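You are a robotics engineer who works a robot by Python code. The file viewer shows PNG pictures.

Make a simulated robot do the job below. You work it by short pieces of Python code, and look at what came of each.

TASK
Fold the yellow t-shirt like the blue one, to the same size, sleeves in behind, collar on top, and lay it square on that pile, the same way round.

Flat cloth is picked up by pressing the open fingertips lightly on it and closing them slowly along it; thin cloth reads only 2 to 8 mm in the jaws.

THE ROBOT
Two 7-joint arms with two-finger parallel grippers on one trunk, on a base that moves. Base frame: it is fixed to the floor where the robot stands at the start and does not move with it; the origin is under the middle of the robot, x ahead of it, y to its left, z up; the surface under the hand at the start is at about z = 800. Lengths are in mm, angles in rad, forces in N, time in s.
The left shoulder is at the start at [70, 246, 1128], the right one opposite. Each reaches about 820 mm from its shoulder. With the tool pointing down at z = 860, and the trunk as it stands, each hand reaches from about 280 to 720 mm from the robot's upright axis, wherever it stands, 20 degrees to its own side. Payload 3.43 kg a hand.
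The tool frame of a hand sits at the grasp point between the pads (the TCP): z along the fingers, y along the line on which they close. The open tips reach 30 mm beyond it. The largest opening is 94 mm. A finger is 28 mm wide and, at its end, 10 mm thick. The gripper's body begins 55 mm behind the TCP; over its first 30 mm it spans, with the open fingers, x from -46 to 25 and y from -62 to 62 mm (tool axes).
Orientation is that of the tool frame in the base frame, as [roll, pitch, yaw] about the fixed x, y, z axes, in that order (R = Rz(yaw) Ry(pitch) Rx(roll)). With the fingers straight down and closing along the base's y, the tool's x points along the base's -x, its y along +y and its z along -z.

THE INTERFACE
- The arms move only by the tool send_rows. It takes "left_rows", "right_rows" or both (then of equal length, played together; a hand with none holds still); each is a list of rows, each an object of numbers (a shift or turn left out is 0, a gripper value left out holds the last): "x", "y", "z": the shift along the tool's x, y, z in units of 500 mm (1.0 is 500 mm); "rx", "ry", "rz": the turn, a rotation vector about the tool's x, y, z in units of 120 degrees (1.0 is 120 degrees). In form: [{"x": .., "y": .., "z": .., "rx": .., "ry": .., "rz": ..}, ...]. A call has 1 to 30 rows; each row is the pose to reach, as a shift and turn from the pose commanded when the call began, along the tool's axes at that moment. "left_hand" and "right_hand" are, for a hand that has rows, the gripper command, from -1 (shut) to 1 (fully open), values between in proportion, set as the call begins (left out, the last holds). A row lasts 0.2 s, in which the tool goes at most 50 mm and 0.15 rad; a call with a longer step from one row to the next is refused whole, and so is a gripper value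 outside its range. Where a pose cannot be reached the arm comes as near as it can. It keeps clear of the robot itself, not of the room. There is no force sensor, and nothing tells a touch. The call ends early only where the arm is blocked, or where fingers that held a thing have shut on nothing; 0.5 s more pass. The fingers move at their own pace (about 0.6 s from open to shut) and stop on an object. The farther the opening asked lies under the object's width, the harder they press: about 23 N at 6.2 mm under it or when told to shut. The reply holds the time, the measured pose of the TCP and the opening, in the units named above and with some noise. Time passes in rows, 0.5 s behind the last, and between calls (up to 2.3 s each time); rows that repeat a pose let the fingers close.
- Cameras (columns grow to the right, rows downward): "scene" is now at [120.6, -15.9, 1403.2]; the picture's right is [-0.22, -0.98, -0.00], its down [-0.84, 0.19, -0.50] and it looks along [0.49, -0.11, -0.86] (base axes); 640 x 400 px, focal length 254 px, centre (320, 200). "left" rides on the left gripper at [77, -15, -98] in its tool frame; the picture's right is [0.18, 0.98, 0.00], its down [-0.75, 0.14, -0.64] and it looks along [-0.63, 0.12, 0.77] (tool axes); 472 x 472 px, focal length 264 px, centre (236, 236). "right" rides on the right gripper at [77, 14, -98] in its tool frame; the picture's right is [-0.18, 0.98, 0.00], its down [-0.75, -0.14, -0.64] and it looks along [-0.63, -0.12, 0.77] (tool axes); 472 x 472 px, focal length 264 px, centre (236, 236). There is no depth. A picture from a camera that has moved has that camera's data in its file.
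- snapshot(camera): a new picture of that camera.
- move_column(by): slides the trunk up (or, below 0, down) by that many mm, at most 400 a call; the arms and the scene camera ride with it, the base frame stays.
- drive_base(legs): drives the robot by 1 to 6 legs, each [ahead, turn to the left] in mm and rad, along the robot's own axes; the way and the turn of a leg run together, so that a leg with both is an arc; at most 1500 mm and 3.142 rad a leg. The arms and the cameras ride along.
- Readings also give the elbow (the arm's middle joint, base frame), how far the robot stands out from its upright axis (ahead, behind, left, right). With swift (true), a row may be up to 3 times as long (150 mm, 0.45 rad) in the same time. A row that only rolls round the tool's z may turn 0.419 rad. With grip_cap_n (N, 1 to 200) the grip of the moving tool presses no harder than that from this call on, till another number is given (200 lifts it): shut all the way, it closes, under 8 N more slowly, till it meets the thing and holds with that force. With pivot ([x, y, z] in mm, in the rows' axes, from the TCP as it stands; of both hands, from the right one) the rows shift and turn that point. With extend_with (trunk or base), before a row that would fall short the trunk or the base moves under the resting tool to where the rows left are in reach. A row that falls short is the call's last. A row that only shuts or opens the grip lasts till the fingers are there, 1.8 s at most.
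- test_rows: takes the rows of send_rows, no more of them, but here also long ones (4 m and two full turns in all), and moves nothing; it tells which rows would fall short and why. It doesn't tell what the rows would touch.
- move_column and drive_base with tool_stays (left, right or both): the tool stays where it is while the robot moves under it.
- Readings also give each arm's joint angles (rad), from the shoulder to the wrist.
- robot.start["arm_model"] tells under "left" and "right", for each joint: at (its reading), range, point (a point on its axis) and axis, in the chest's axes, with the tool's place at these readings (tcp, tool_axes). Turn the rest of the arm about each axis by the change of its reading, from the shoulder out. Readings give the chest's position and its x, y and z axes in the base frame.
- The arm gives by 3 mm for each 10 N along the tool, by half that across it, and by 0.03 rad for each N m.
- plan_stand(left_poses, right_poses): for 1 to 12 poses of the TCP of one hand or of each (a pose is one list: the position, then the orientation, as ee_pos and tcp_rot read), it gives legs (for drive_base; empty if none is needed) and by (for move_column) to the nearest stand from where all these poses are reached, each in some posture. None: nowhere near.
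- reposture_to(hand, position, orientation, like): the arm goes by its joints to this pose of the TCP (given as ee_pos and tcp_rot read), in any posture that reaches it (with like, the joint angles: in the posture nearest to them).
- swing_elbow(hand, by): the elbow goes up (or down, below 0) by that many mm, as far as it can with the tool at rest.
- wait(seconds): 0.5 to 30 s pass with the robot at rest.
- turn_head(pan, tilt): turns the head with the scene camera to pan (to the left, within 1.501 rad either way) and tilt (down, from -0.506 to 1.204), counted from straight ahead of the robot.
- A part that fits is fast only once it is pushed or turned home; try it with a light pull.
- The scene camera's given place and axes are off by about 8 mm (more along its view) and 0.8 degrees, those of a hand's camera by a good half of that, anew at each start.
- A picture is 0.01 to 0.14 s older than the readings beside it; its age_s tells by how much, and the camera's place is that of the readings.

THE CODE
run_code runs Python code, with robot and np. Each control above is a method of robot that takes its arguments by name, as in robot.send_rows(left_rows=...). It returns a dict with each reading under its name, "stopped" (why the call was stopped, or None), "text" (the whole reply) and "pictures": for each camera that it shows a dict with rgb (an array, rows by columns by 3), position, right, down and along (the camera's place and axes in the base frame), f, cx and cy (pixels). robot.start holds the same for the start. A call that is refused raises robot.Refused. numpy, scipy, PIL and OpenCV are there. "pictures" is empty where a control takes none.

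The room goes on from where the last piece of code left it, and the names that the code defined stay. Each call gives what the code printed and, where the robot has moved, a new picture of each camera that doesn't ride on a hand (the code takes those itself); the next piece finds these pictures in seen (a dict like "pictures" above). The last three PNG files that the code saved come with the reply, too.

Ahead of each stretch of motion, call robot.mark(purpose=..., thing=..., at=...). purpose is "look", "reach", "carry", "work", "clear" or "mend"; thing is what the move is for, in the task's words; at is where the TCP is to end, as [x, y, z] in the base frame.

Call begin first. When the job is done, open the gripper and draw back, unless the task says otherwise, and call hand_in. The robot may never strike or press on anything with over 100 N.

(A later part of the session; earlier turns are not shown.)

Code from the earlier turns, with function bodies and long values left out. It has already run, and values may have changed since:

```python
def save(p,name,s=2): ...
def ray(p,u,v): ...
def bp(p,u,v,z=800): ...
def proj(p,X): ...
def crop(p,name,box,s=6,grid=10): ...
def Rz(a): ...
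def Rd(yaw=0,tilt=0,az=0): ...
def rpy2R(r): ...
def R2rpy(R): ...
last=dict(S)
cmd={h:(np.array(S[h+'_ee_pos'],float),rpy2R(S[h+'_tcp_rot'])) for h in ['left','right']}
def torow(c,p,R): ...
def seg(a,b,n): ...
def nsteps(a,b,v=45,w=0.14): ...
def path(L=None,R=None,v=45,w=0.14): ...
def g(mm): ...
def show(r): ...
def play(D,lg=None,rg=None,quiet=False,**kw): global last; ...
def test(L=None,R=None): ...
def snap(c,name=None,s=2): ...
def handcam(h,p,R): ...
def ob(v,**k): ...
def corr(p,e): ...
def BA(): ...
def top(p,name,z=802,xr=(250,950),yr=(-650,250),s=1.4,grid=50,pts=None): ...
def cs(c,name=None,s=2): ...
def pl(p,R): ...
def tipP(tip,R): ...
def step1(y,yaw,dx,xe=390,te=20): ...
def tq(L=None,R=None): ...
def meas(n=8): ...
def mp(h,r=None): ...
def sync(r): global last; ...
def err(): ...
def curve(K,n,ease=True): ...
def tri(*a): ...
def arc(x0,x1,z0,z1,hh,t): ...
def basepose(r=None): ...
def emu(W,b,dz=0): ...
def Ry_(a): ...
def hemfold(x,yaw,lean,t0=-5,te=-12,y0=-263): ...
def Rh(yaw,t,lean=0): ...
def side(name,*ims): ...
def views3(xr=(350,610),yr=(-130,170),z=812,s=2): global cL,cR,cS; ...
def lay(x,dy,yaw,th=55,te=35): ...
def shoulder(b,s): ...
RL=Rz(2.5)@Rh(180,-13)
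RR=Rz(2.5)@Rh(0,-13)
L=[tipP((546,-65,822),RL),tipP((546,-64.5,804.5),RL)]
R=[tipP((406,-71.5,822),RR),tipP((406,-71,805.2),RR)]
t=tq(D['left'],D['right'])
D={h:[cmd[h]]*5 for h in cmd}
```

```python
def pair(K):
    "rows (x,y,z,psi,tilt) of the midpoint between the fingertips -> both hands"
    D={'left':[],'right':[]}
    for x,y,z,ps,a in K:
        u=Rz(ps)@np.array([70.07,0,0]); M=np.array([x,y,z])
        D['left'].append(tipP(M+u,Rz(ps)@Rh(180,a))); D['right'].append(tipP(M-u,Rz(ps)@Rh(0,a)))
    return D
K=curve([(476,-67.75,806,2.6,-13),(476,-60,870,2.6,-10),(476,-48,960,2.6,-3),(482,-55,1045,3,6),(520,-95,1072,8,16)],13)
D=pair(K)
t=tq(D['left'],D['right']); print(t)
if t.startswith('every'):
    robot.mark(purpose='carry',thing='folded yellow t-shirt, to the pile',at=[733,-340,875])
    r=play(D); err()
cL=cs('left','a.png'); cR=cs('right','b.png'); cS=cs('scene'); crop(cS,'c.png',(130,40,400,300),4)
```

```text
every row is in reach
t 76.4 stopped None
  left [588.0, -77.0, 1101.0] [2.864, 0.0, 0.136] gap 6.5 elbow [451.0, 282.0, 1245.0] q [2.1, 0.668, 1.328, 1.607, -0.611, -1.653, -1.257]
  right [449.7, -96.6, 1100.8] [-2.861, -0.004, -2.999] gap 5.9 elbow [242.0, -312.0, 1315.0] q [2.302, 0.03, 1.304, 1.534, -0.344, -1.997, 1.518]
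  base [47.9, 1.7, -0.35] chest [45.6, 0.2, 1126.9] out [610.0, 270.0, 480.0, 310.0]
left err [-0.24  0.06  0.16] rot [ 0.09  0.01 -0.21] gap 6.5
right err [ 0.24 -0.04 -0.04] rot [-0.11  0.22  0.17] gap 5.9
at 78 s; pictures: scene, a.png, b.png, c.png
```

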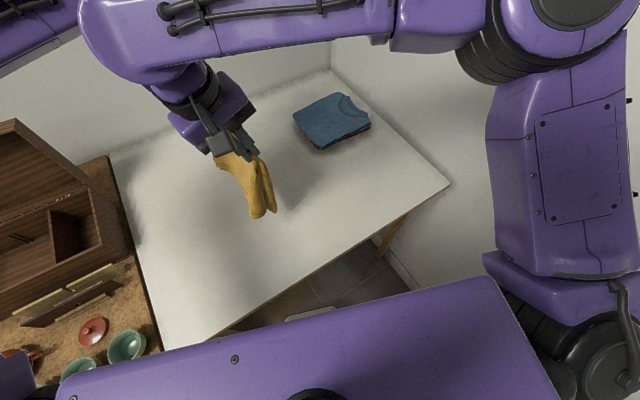

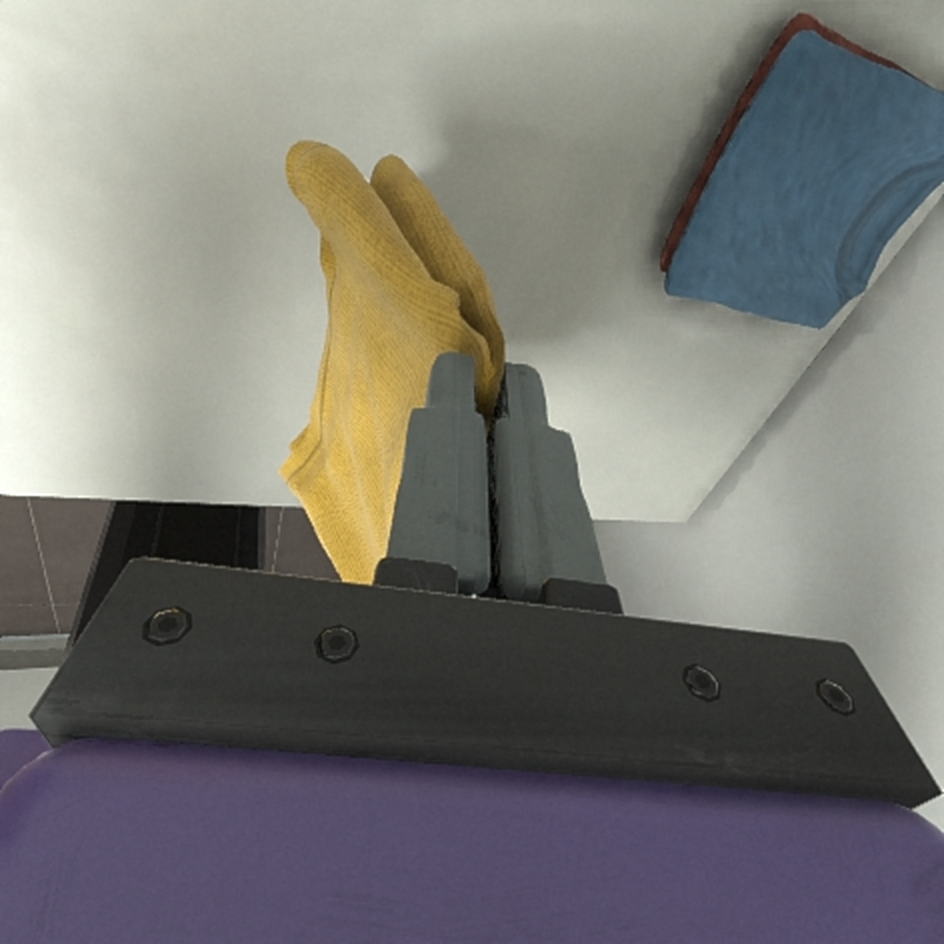

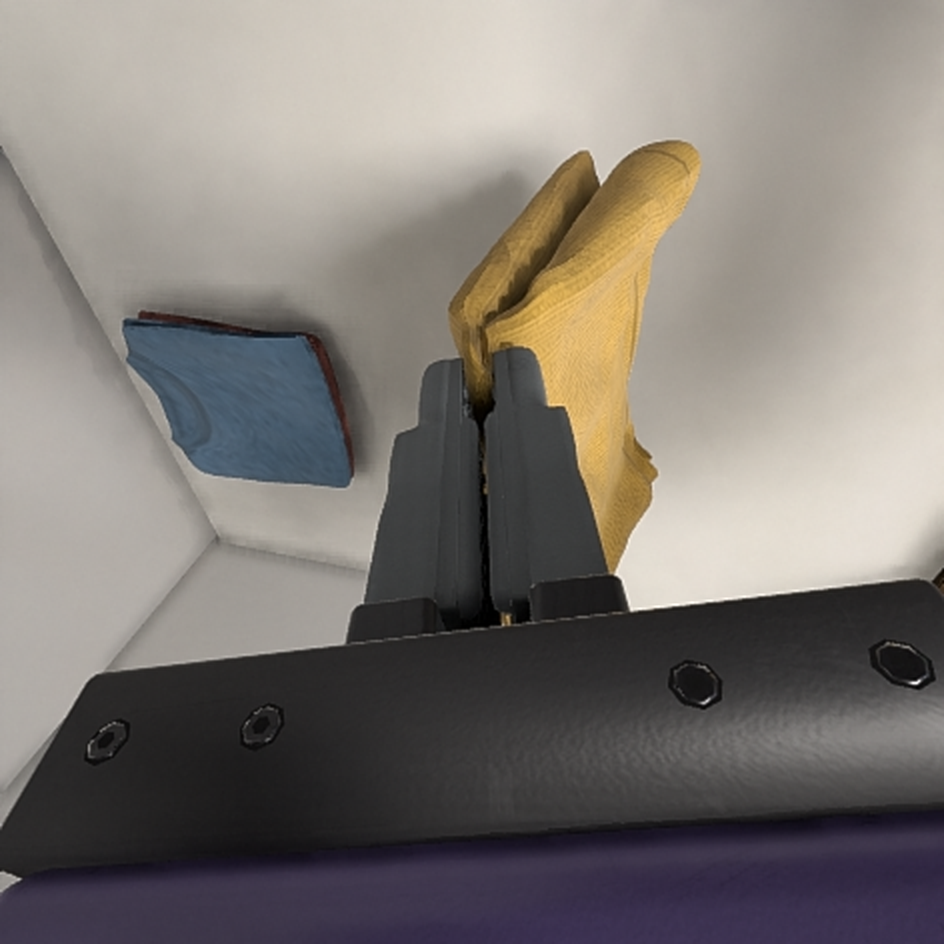

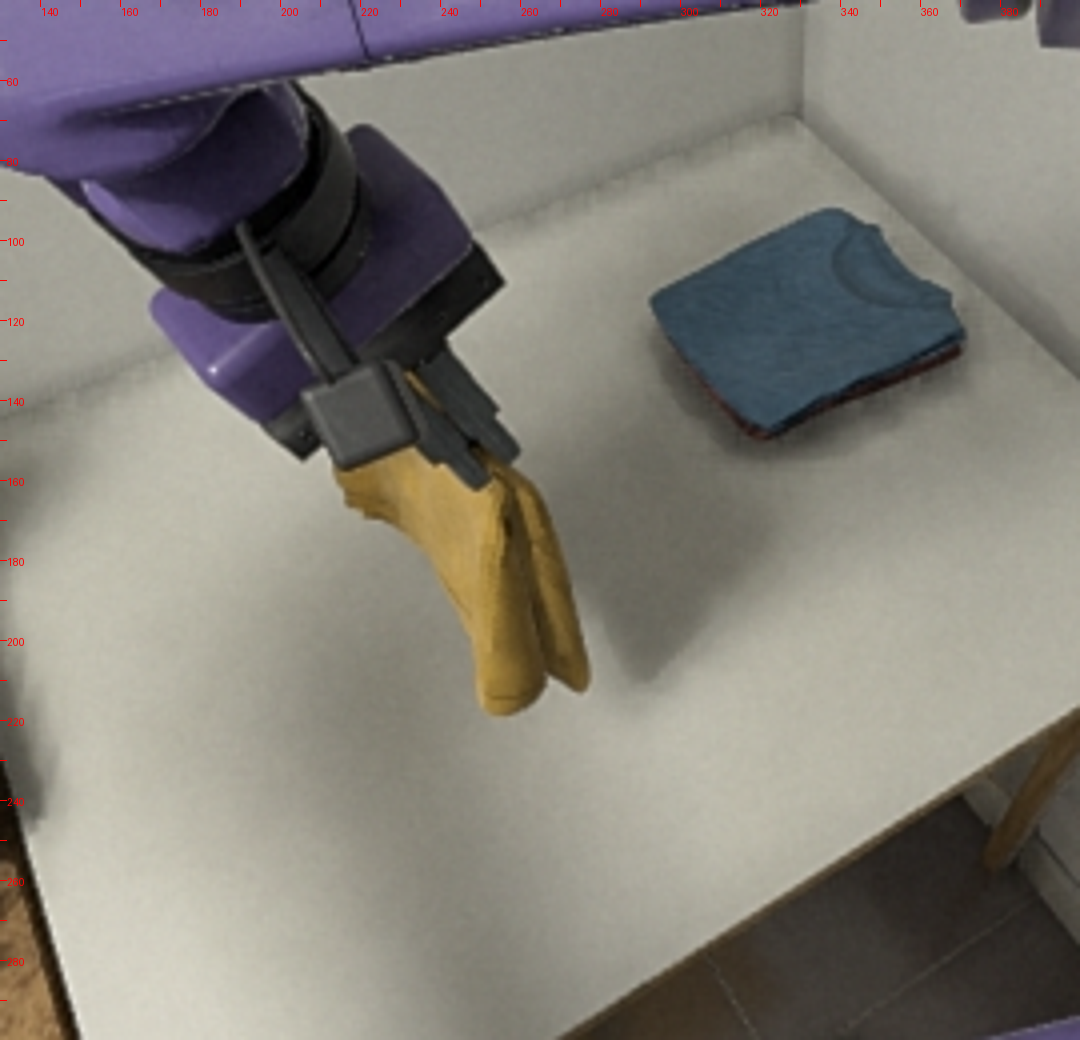

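```python
K=curve([(520,-95,1072,8,16),(570,-132,1082,14,25),(612,-160,1085,19,32)],7)
D=pair(K)
t=tq(D['left'],D['right']); print(t)
if t.startswith('every'):
    r=play(D); err()
def after(b,X):
    n=basepose(); return Rz(b[2]-n[2])@(np.asarray(X,float)-[n[0],n[1],0])+[b[0],b[1],0]
for b in [(45.6,0,-39),(170,-101,-39)]:
    print(b,'R elbow',after(b,last['right_elbow']).round(),'L elbow',after(b,last['left_elbow']).round(),'hands',after(b,last['left_ee_pos']).round(),after(b,last['right_ee_pos']).round())
```

```text
every row is in reach
t 80.6 stopped None
  left [672.7, -121.2, 1110.4] [2.578, -0.003, 0.332] gap 6.5 elbow [466.0, 258.0, 1224.0] q [1.977, 0.602, 1.386, 1.374, -0.806, -1.33, -1.342]
  right [540.7, -168.1, 1110.1] [-2.585, -0.002, -2.812] gap 5.9 elbow [265.0, -303.0, 1289.0] q [2.197, -0.028, 1.239, 1.295, -0.618, -2.147, 1.227]
  base [47.9, 1.7, -0.35] chest [45.7, 0.0, 1127.9] out [670.0, 270.0, 460.0, 310.0]
left err [-0.38  0.96 -0.04] rot [-0.22 -0.26  0.02] gap 6.5
right err [ 0.13 -0.32 -0.34] rot [ 0.07  0.14 -0.12] gap 5.9
(45.6, 0, -39) R elbow [ 154. -358. 1289.] L elbow [ 527.  107. 1224.] hands [ 599. -319. 1110.] [ 459. -320. 1110.]
(170, -101, -39) R elbow [ 279. -459. 1289.] L elbow [ 651.    6. 1224.] hands [ 723. -420. 1110.] [ 583. -421. 1110.]
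at 81 s; pictures: scene
```

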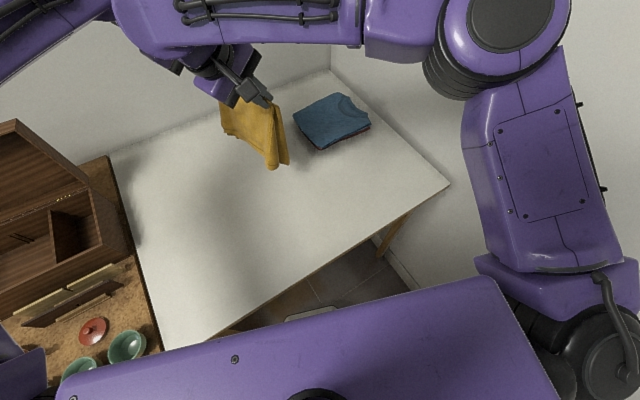

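```python
r=robot.drive_base(legs=[[35,-0.335],[128,0]]); show(r); sync(r); print(basepose())
cL=cs('left','a.png'); cR=cs('right','b.png'); cS=cs('scene','c.png')
def mid():
    a=cmd['left'][0]+30*cmd['left'][1][:,2]; b=cmd['right'][0]+30*cmd['right'][1][:,2]; d=a-b
    return (a+b)/2,np.degrees(np.arctan2(d[1],d[0])),np.linalg.norm(d)
print(mid())
```

```text
t 84.3 stopped None
  left [724.8, -417.6, 1112.8] [2.58, -0.003, -0.004] gap 6.5 elbow [656.0, 6.0, 1224.0] q [1.979, 0.599, 1.384, 1.368, -0.799, -1.333, -1.342]
  right [584.7, -417.9, 1112.0] [-2.583, 0.0, 3.14] gap 5.9 elbow [282.0, -457.0, 1290.0] q [2.197, -0.026, 1.239, 1.297, -0.618, -2.145, 1.223]
  base [177.8, -102.2, -0.682] chest [172.8, -96.3, 1128.0] out [670.0, 270.0, 460.0, 310.0]
(np.float64(172.8), np.float64(-96.3), np.float64(-39.220873202654495))
(array([ 654.74347456, -433.68800134, 1086.98390899]), np.float64(0.0914009891941592), np.float64(140.1403383997456))
at 86 s; pictures: scene, a.png, b.png, c.png
```

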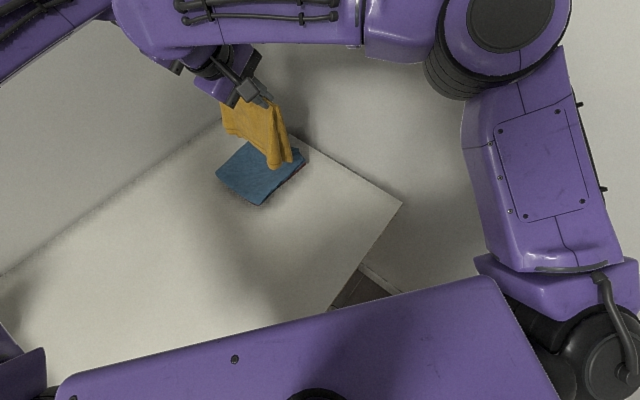

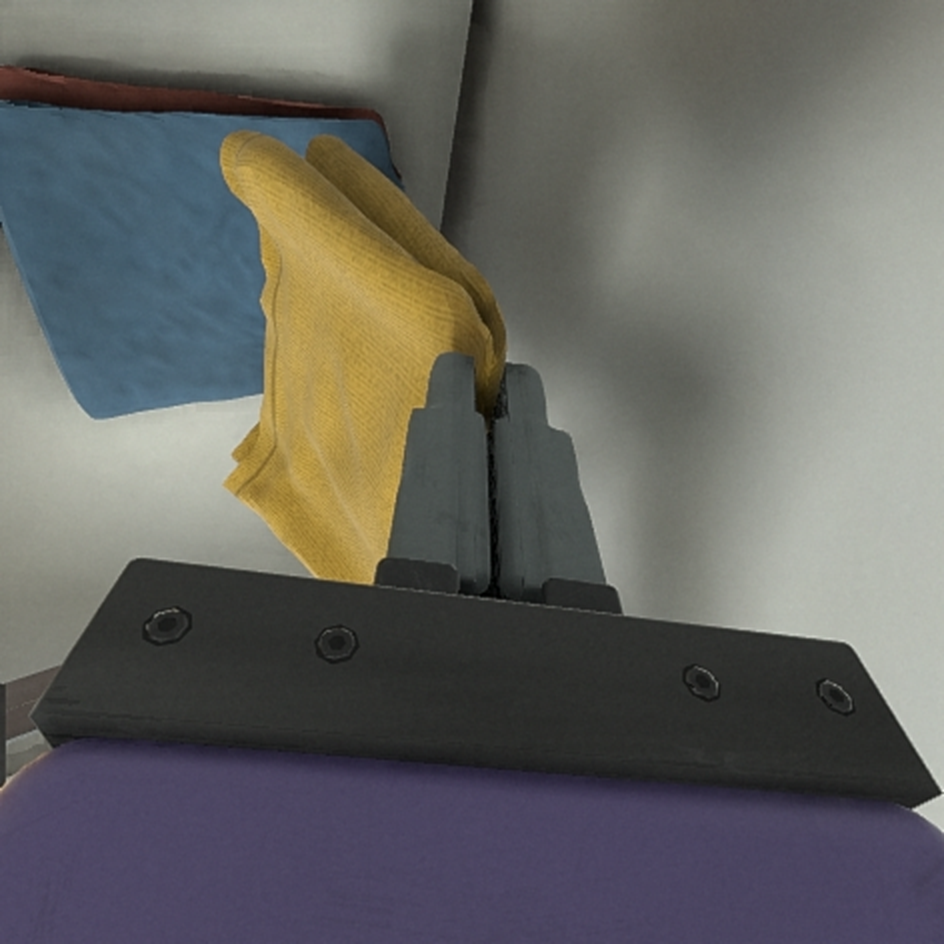

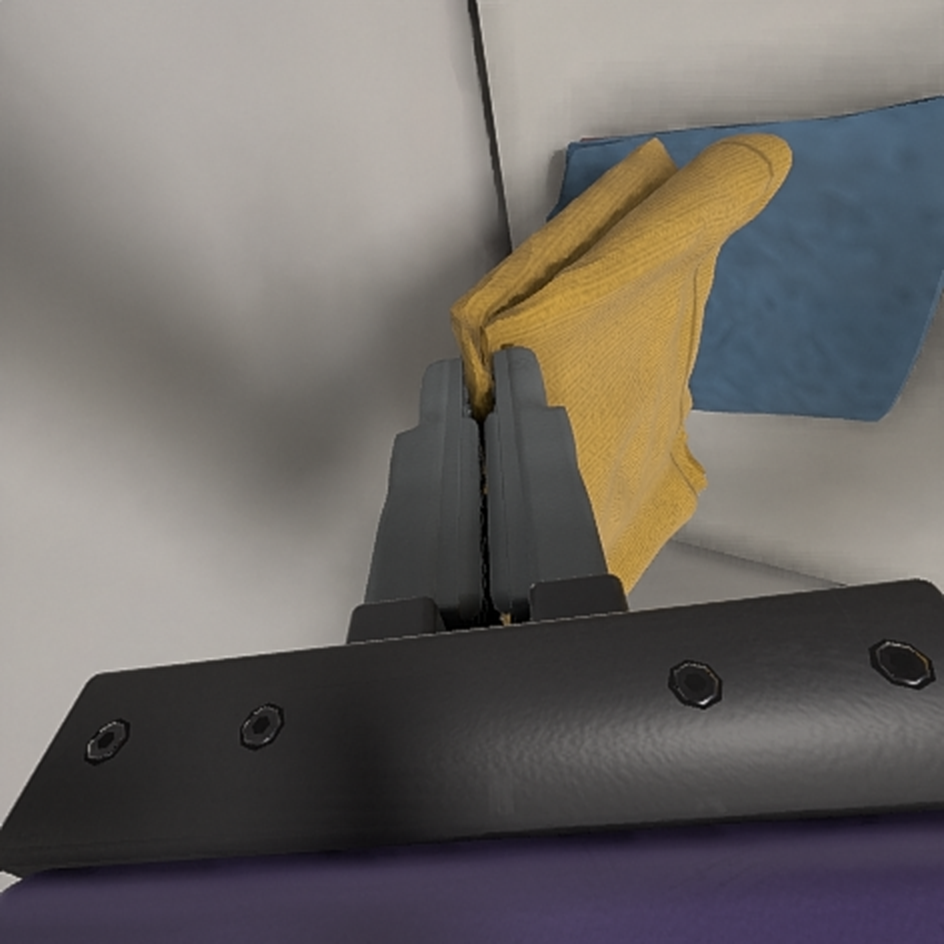

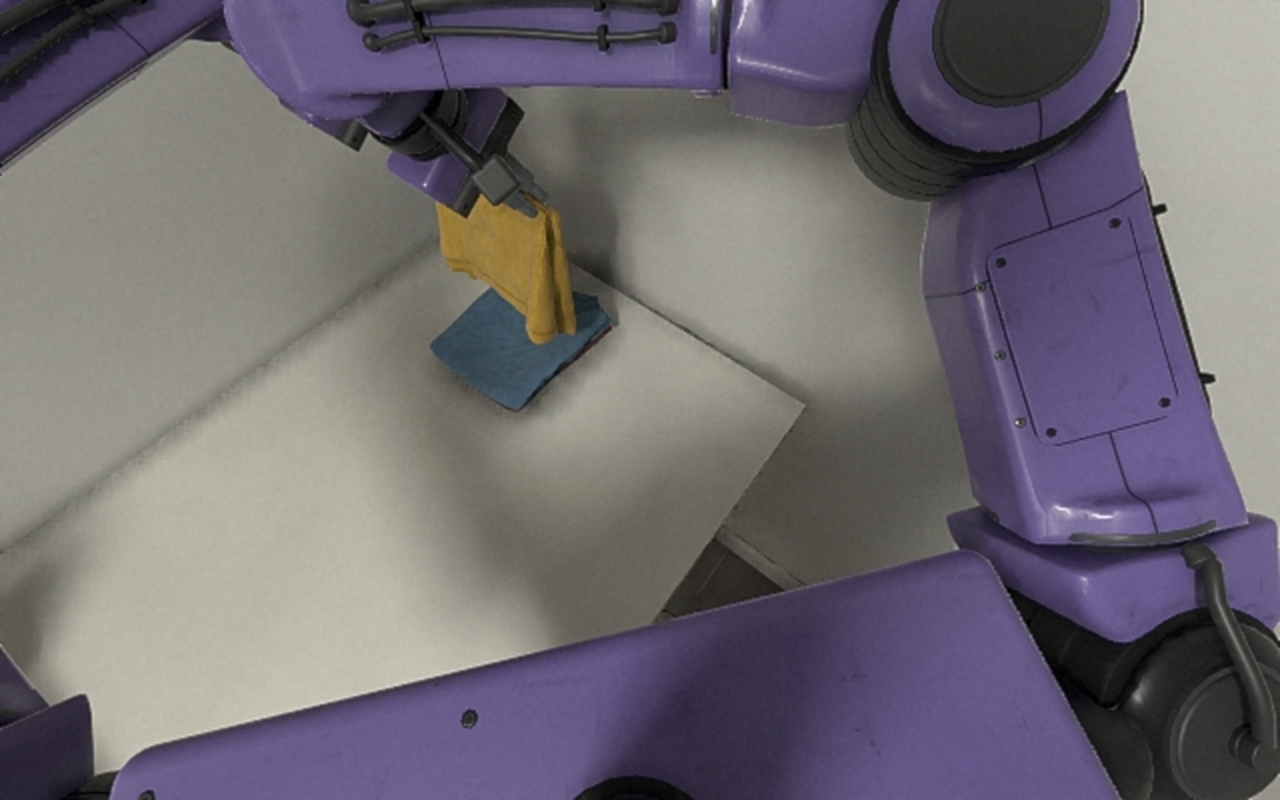

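```python
L9,R9,S9=cL,cR,cS
print('hem near',tri((cS,270,171.5),(cR,385,67.5)))
print('shoulder near',tri((cS,287,167),(cR,328,69)))
print('hem near (L)',tri((cR,395,76),(cL,111,242)))
print('hem far',tri((cL,116,68),(cR,353,241)),tri((cL,116,68),(cS,222,133)))
print('shoulder far',tri((cL,160,68),(cS,236,132)))
print('blue fl',tri((cR,440,210),(cS,215,173.5)),'blue nl',tri((cL,48,209),(cS,257,205)))
print('blue nr',tri((cR,283.5,72),(cS,305.5,160)))
print('table edge',bp(cR,238,0,800),bp(cR,256,125,800),'wall',bp(cR,234,0,800),bp(cL,236,0,800))
side('c.png',*[top(c,None,xr=(540,800),yr=(-620,-290),s=2,grid=25,z=834) for c in (cL,cR,cS)])
crop(cS,'a.png',(200,80,330,215),7)
```

```text
hem near (array([ 568. , -396.1,  917.8]), [[2.9, -0.8], [8.0, 4.8]])
shoulder near (array([ 570.8, -452.4,  877.4]), [[2.2, -1.2], [6.4, 2.2]])
hem near (L) (array([ 570.2, -391.9,  919.3]), [[3.4, -0.4], [2.0, -0.3]])
hem far (array([ 753.2, -413.2,  912.2]), [[-2.0, -0.2], [-1.3, -0.1]]) (array([ 756.5, -406.3,  921.9]), [[-8.6, -2.8], [1.8, -1.5]])
shoulder far (array([ 755.5, -447.7,  897.5]), [[-10.5, -3.1], [2.2, -2.5]])
blue fl (array([ 752.3, -327.5,  820. ]), [[0.1, 0.6], [0.3, 0.1]]) blue nl (array([ 574.9, -329.8,  835.6]), [[-4.1, -0.3], [1.4, -0.9]])
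blue nr (array([ 575.7, -525.6,  829.2]), [[2.2, 0.3], [0.7, -0.6]])
table edge [ 496.02376485 -597.09157628  800.        ] [ 650.30277548 -596.17869351  800.        ] wall [ 494.94510447 -602.921002    800.        ] [ 819.39643905 -591.00332574  800.        ]
at 86 s; pictures: c.png, a.png
```

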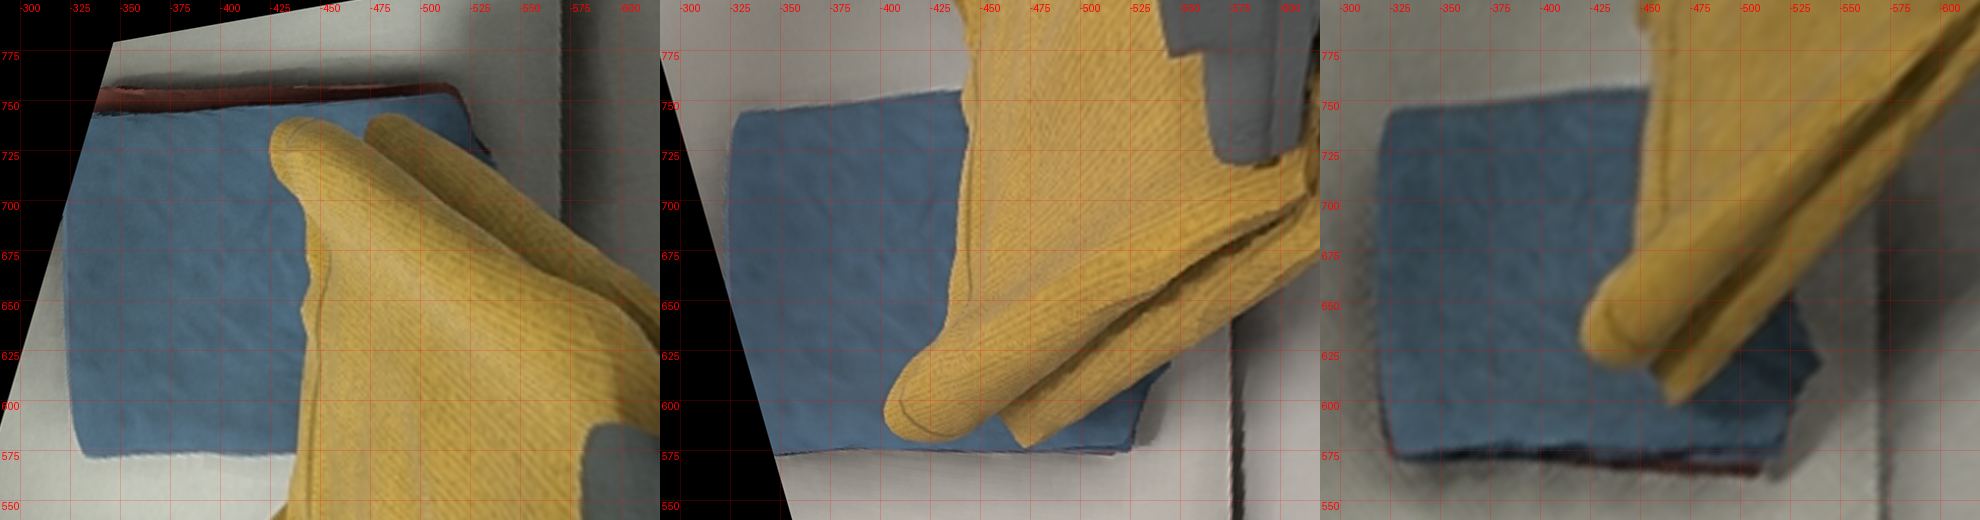

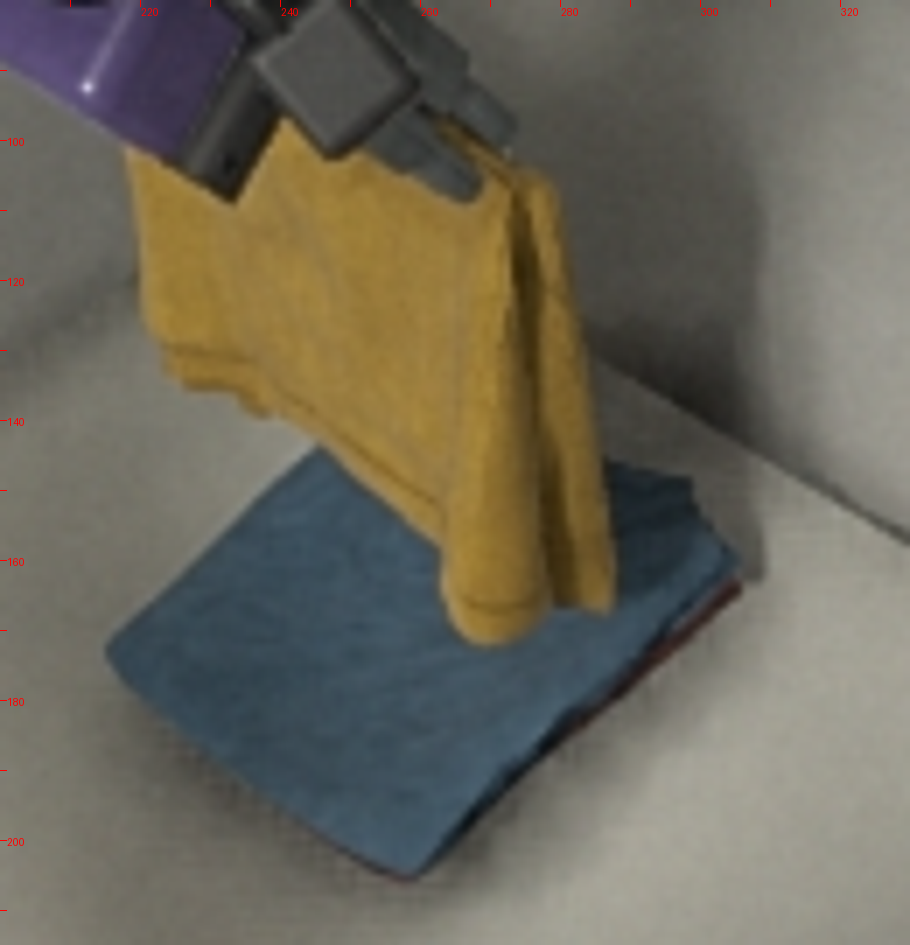

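```python
M0,ps0,_=mid()
def laykeys(te): return [(660,-556,1048,1,48),(660,-553,1022,1,48),(660,-538,1004,1,47),(660,-480,977,1,45),(660,-410,919,1,te+2),(660,-339,853,1,te)]
K1=curve([(M0[0],M0[1],M0[2],ps0,32),(658,-510,1080,0.6,42),(660,-556,1052,1,48)],7)
for te in [32,38,44]:
    K2=curve(laykeys(te),14)
    K3=[(660,-325,858,1,te-2),(660,-305,864,1,te-8),(660,-290,890,1,te-15)]
    D=pair(list(K1)+list(K2)+K3)
    print(te,tq(D['left'],D['right']))
```

```text
32 every row is in reach
38 every row is in reach
44 every row is in reach
at 87 s; pictures: scene
```

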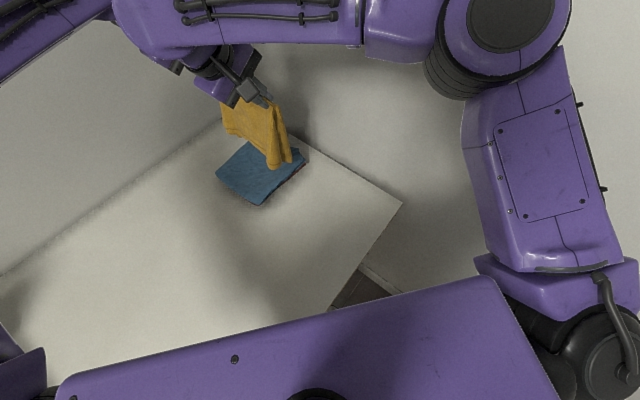

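```python
K1=curve([(M0[0],M0[1],M0[2],ps0,32),(658,-505,1082,0.6,41),(660,-553,1058,1,48)],8)
D=pair(K1)
r=play(D); err()
cL=cs('left','a.png'); cR=cs('right','b.png'); cS=cs('scene'); crop(cS,'c.png',(200,60,360,215),6)
```

```text
t 88.9 stopped None
  left [731.9, -531.9, 1075.8] [2.3, 0.0, 0.019] gap 6.2 elbow [647.0, -65.0, 1185.0] q [1.792, 0.372, 1.422, 1.11, -0.969, -0.902, -1.536]
  right [591.7, -534.0, 1075.8] [-2.307, -0.003, -3.126] gap 5.9 elbow [275.0, -493.0, 1264.0] q [2.103, 0.079, 1.107, 1.349, -1.018, -2.063, 1.112]
  base [178.0, -102.3, -0.683] chest [175.5, -98.2, 1127.8] out [740.0, 270.0, 400.0, 320.0]
left err [ 2.23 -2.41 -2.27] rot [-0.22 -0.    0.09] gap 6.2
right err [ 2.15 -2.07 -2.27] rot [ 0.18  0.17 -0.11] gap 5.9
at 91 s; pictures: scene, a.png, b.png, c.png
```

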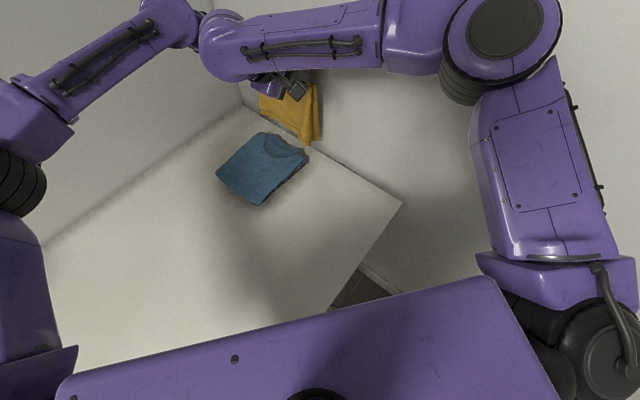

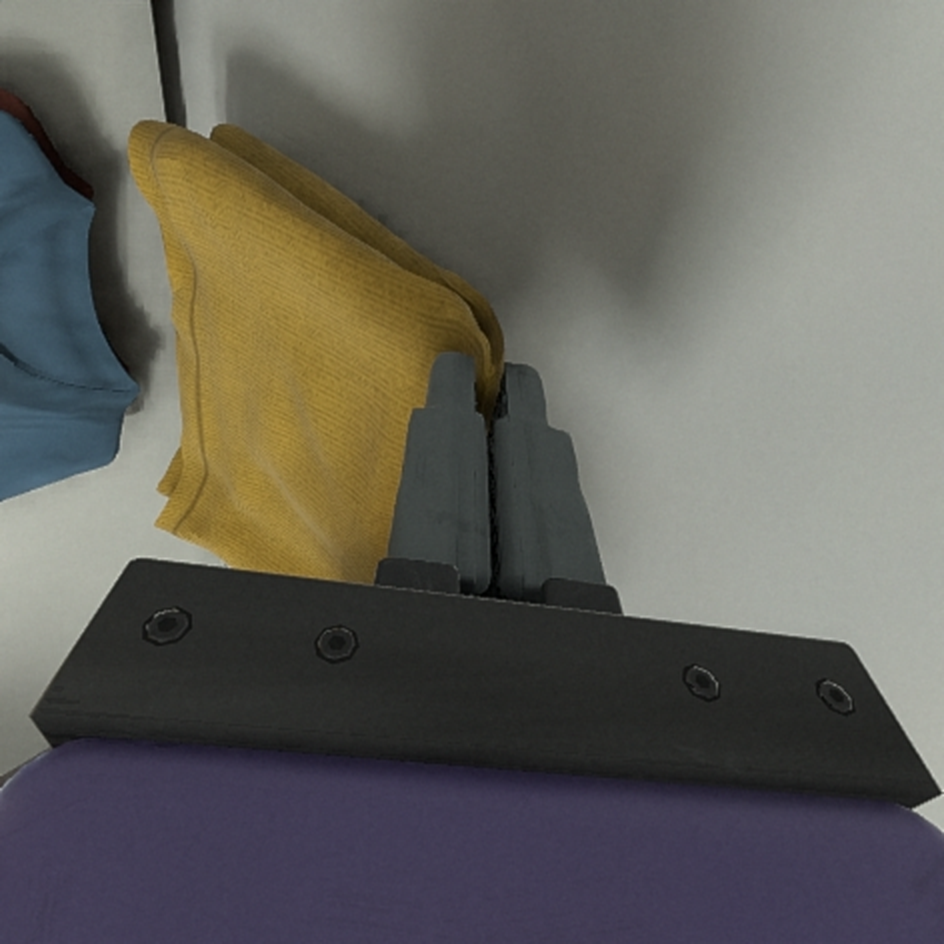

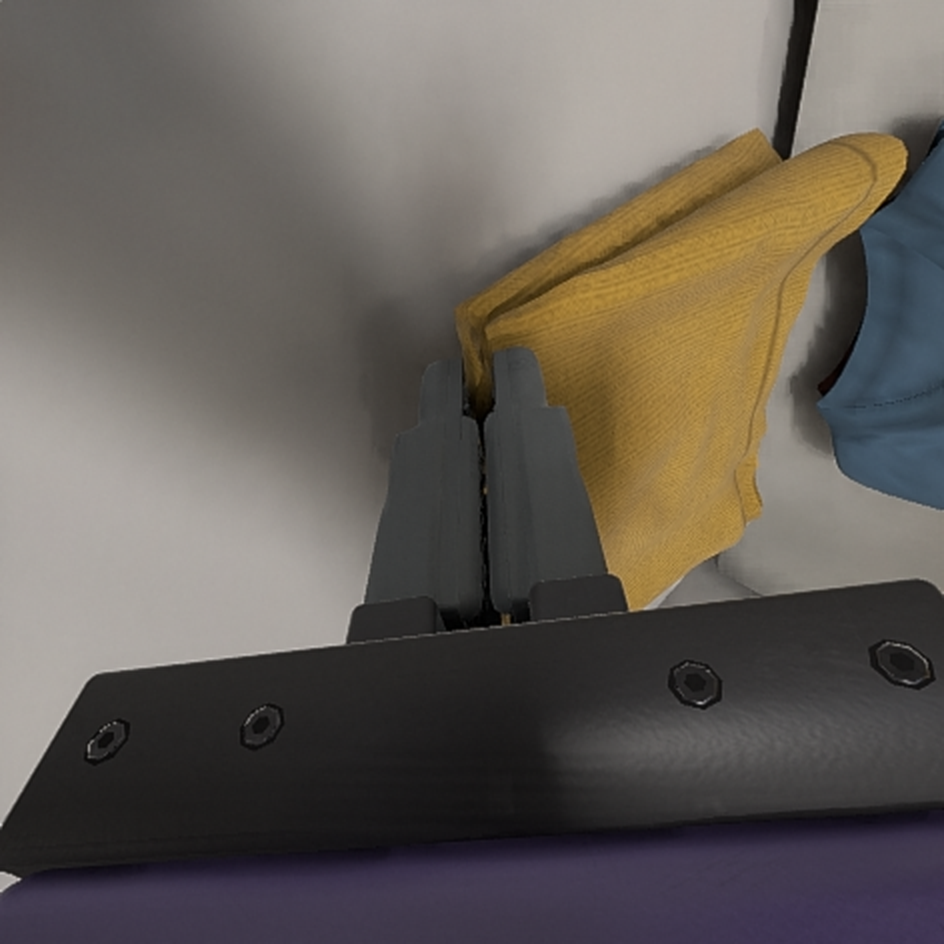

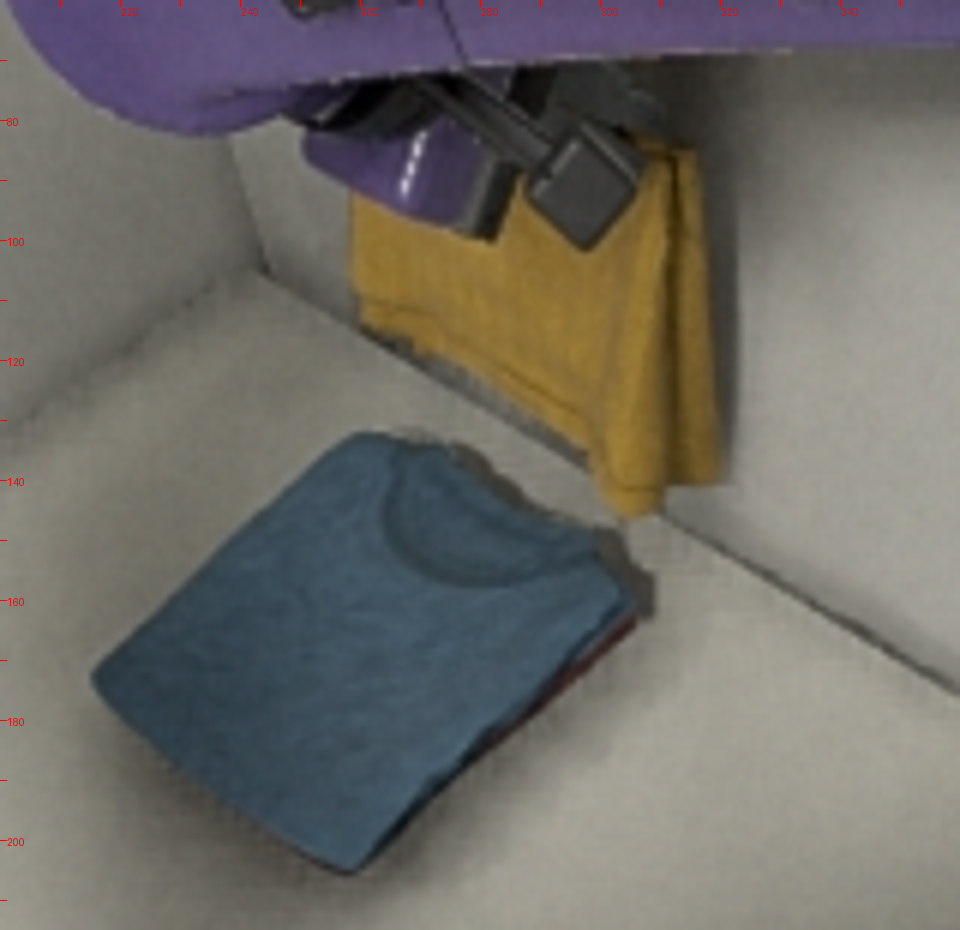

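```python
K2=curve([(660,-553,1058,1,48),(659,-551,1026,1,48),(658.5,-536,1007,1,47),(658,-478,979,1,46),(658,-408,921,1,45),(658,-337,855,1,44)],18)
print(K2.round())
D2=pair(K2)
t=tq(D2['left'],D2['right']); print(t)
if t.startswith('every'):
    r=play({h:D2[h][:9] for h in D2}); err()
cL=cs('left','a.png'); cR=cs('right','b.png'); cS=cs('scene'); crop(cS,'c.png',(200,60,360,215),6)
```

```text
[[ 6.600e+02 -5.530e+02  1.048e+03  1.000e+00  4.800e+01]
 [ 6.590e+02 -5.520e+02  1.037e+03  1.000e+00  4.800e+01]
 [ 6.590e+02 -5.510e+02  1.024e+03  1.000e+00  4.800e+01]
 [ 6.590e+02 -5.400e+02  1.011e+03  1.000e+00  4.700e+01]
 [ 6.580e+02 -5.260e+02  1.000e+03  1.000e+00  4.700e+01]
 [ 6.580e+02 -5.080e+02  9.920e+02  1.000e+00  4.600e+01]
 [ 6.580e+02 -4.880e+02  9.840e+02  1.000e+00  4.600e+01]
 [ 6.580e+02 -4.690e+02  9.730e+02  1.000e+00  4.600e+01]
 [ 6.580e+02 -4.510e+02  9.590e+02  1.000e+00  4.600e+01]
 [ 6.580e+02 -4.340e+02  9.450e+02  1.000e+00  4.500e+01]
 [ 6.580e+02 -4.180e+02  9.300e+02  1.000e+00  4.500e+01]
 [ 6.580e+02 -4.020e+02  9.160e+02  1.000e+00  4.500e+01]
 [ 6.580e+02 -3.870e+02  9.020e+02  1.000e+00  4.500e+01]
 [ 6.580e+02 -3.740e+02  8.900e+02  1.000e+00  4.500e+01]
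 [ 6.580e+02 -3.620e+02  8.790e+02  1.000e+00  4.400e+01]
 [ 6.580e+02 -3.520e+02  8.690e+02  1.000e+00  4.400e+01]
 [ 6.580e+02 -3.430e+02  8.610e+02  1.000e+00  4.400e+01]
 [ 6.580e+02 -3.370e+02  8.550e+02  1.000e+00  4.400e+01]]
every row is in reach
t 93.7 stopped None
  left [729.8, -429.6, 978.1] [2.34, 0.003, 0.014] gap 6.2 elbow [675.0, 34.0, 1157.0] q [1.724, 0.733, 1.318, 1.569, -1.194, -0.724, -1.484]
  right [589.9, -431.6, 979.3] [-2.349, -0.002, -3.122] gap 5.9 elbow [316.0, -454.0, 1234.0] q [1.998, -0.119, 1.072, 1.407, -0.974, -2.023, 1.375]
  base [178.0, -102.3, -0.683] chest [175.7, -97.5, 1128.9] out [670.0, 270.0, 490.0, 310.0]
left err [ 2.11 -1.11 -2.32] rot [-0.33  0.17 -0.2 ] gap 6.2
right err [ 2.33 -0.66 -1.12] rot [0.19 0.12 0.12] gap 5.9
at 94 s; pictures: scene, a.png, b.png, c.png
```

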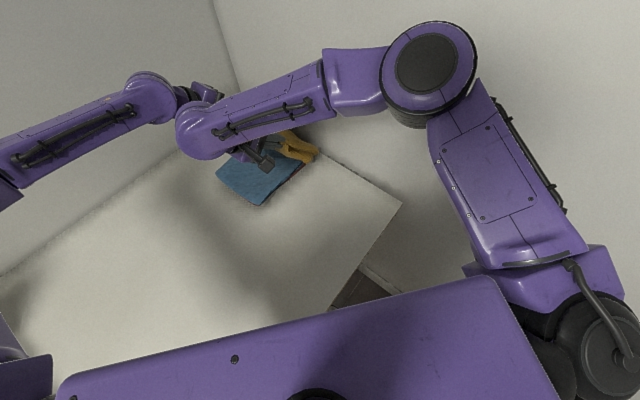

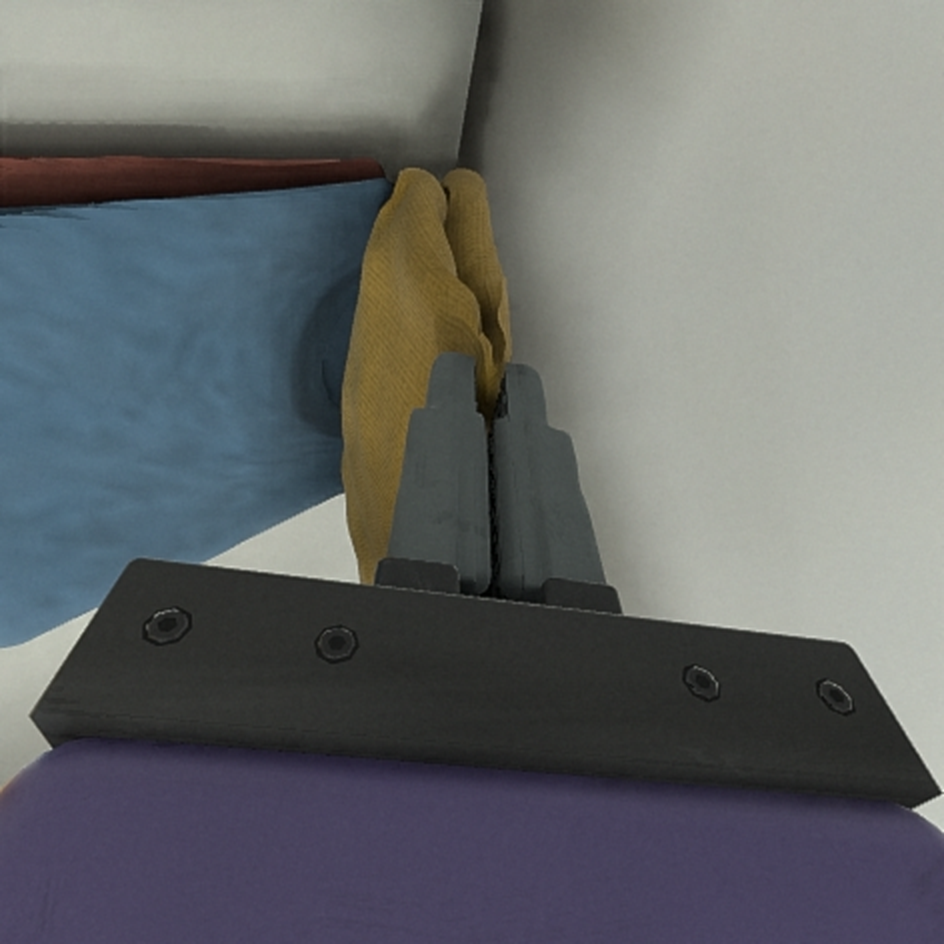

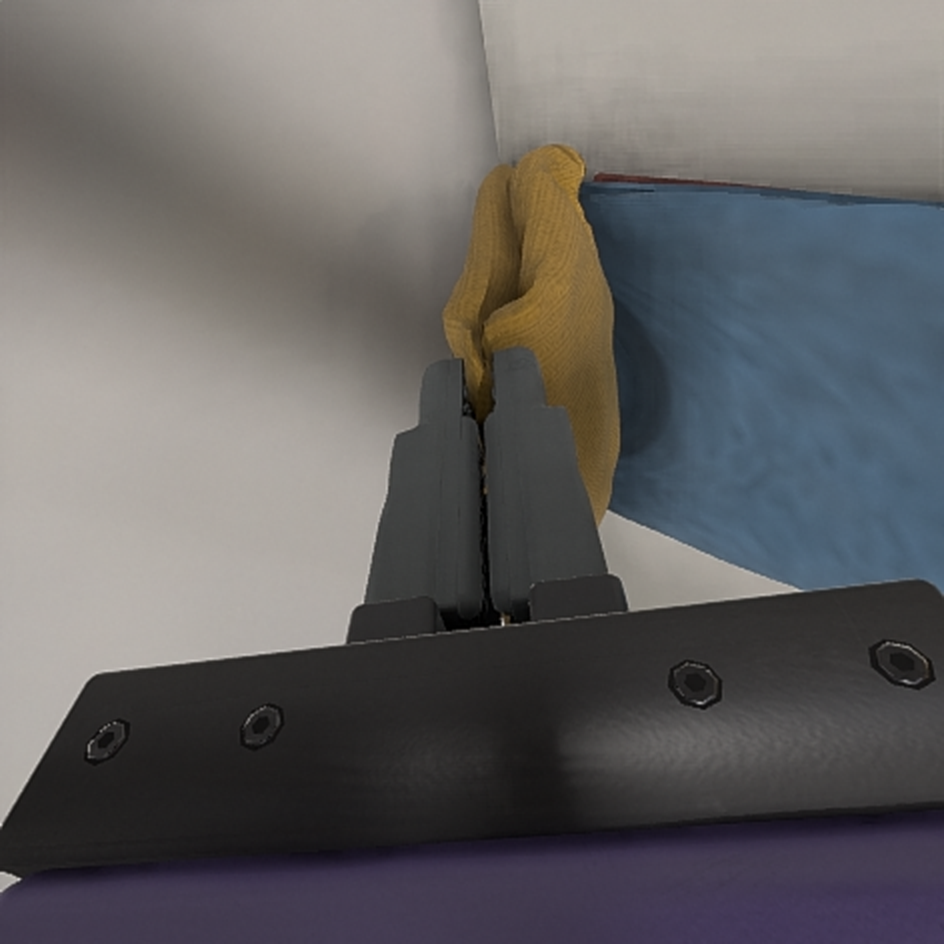

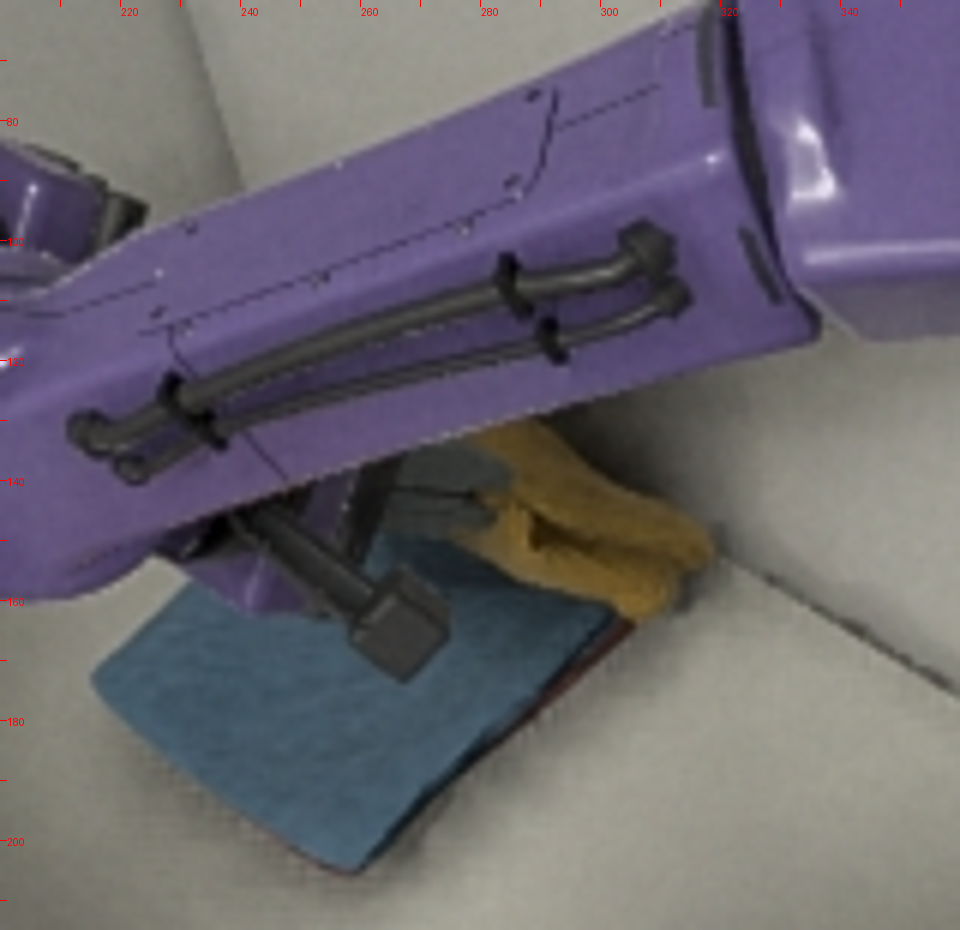

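```python
r=play({h:D2[h][9:] for h in D2}); err()
cL=cs('left','a.png'); cR=cs('right','b.png'); cS=cs('scene'); crop(cS,'c.png',(200,100,360,230),7)
```

```text
t 96.7 stopped None
  left [729.3, -317.3, 875.5] [2.37, 0.004, 0.014] gap 6.5 elbow [666.0, 125.0, 1124.0] q [1.613, 1.051, 1.19, 1.824, -1.354, -0.541, -1.625]
  right [589.5, -319.1, 875.9] [-2.374, 0.0, -3.124] gap 6.2 elbow [358.0, -395.0, 1141.0] q [1.67, -0.379, 1.117, 1.215, -1.047, -2.161, 1.632]
  base [178.0, -102.3, -0.683] chest [175.0, -98.4, 1128.3] out [600.0, 270.0, 560.0, 320.0]
left err [ 1.6  -2.36 -1.08] rot [-0.21  0.23 -0.2 ] gap 6.5
right err [ 1.92 -1.71 -0.68] rot [0.02 0.   0.01] gap 6.2
at 97 s; pictures: scene, a.png, b.png, c.png
```

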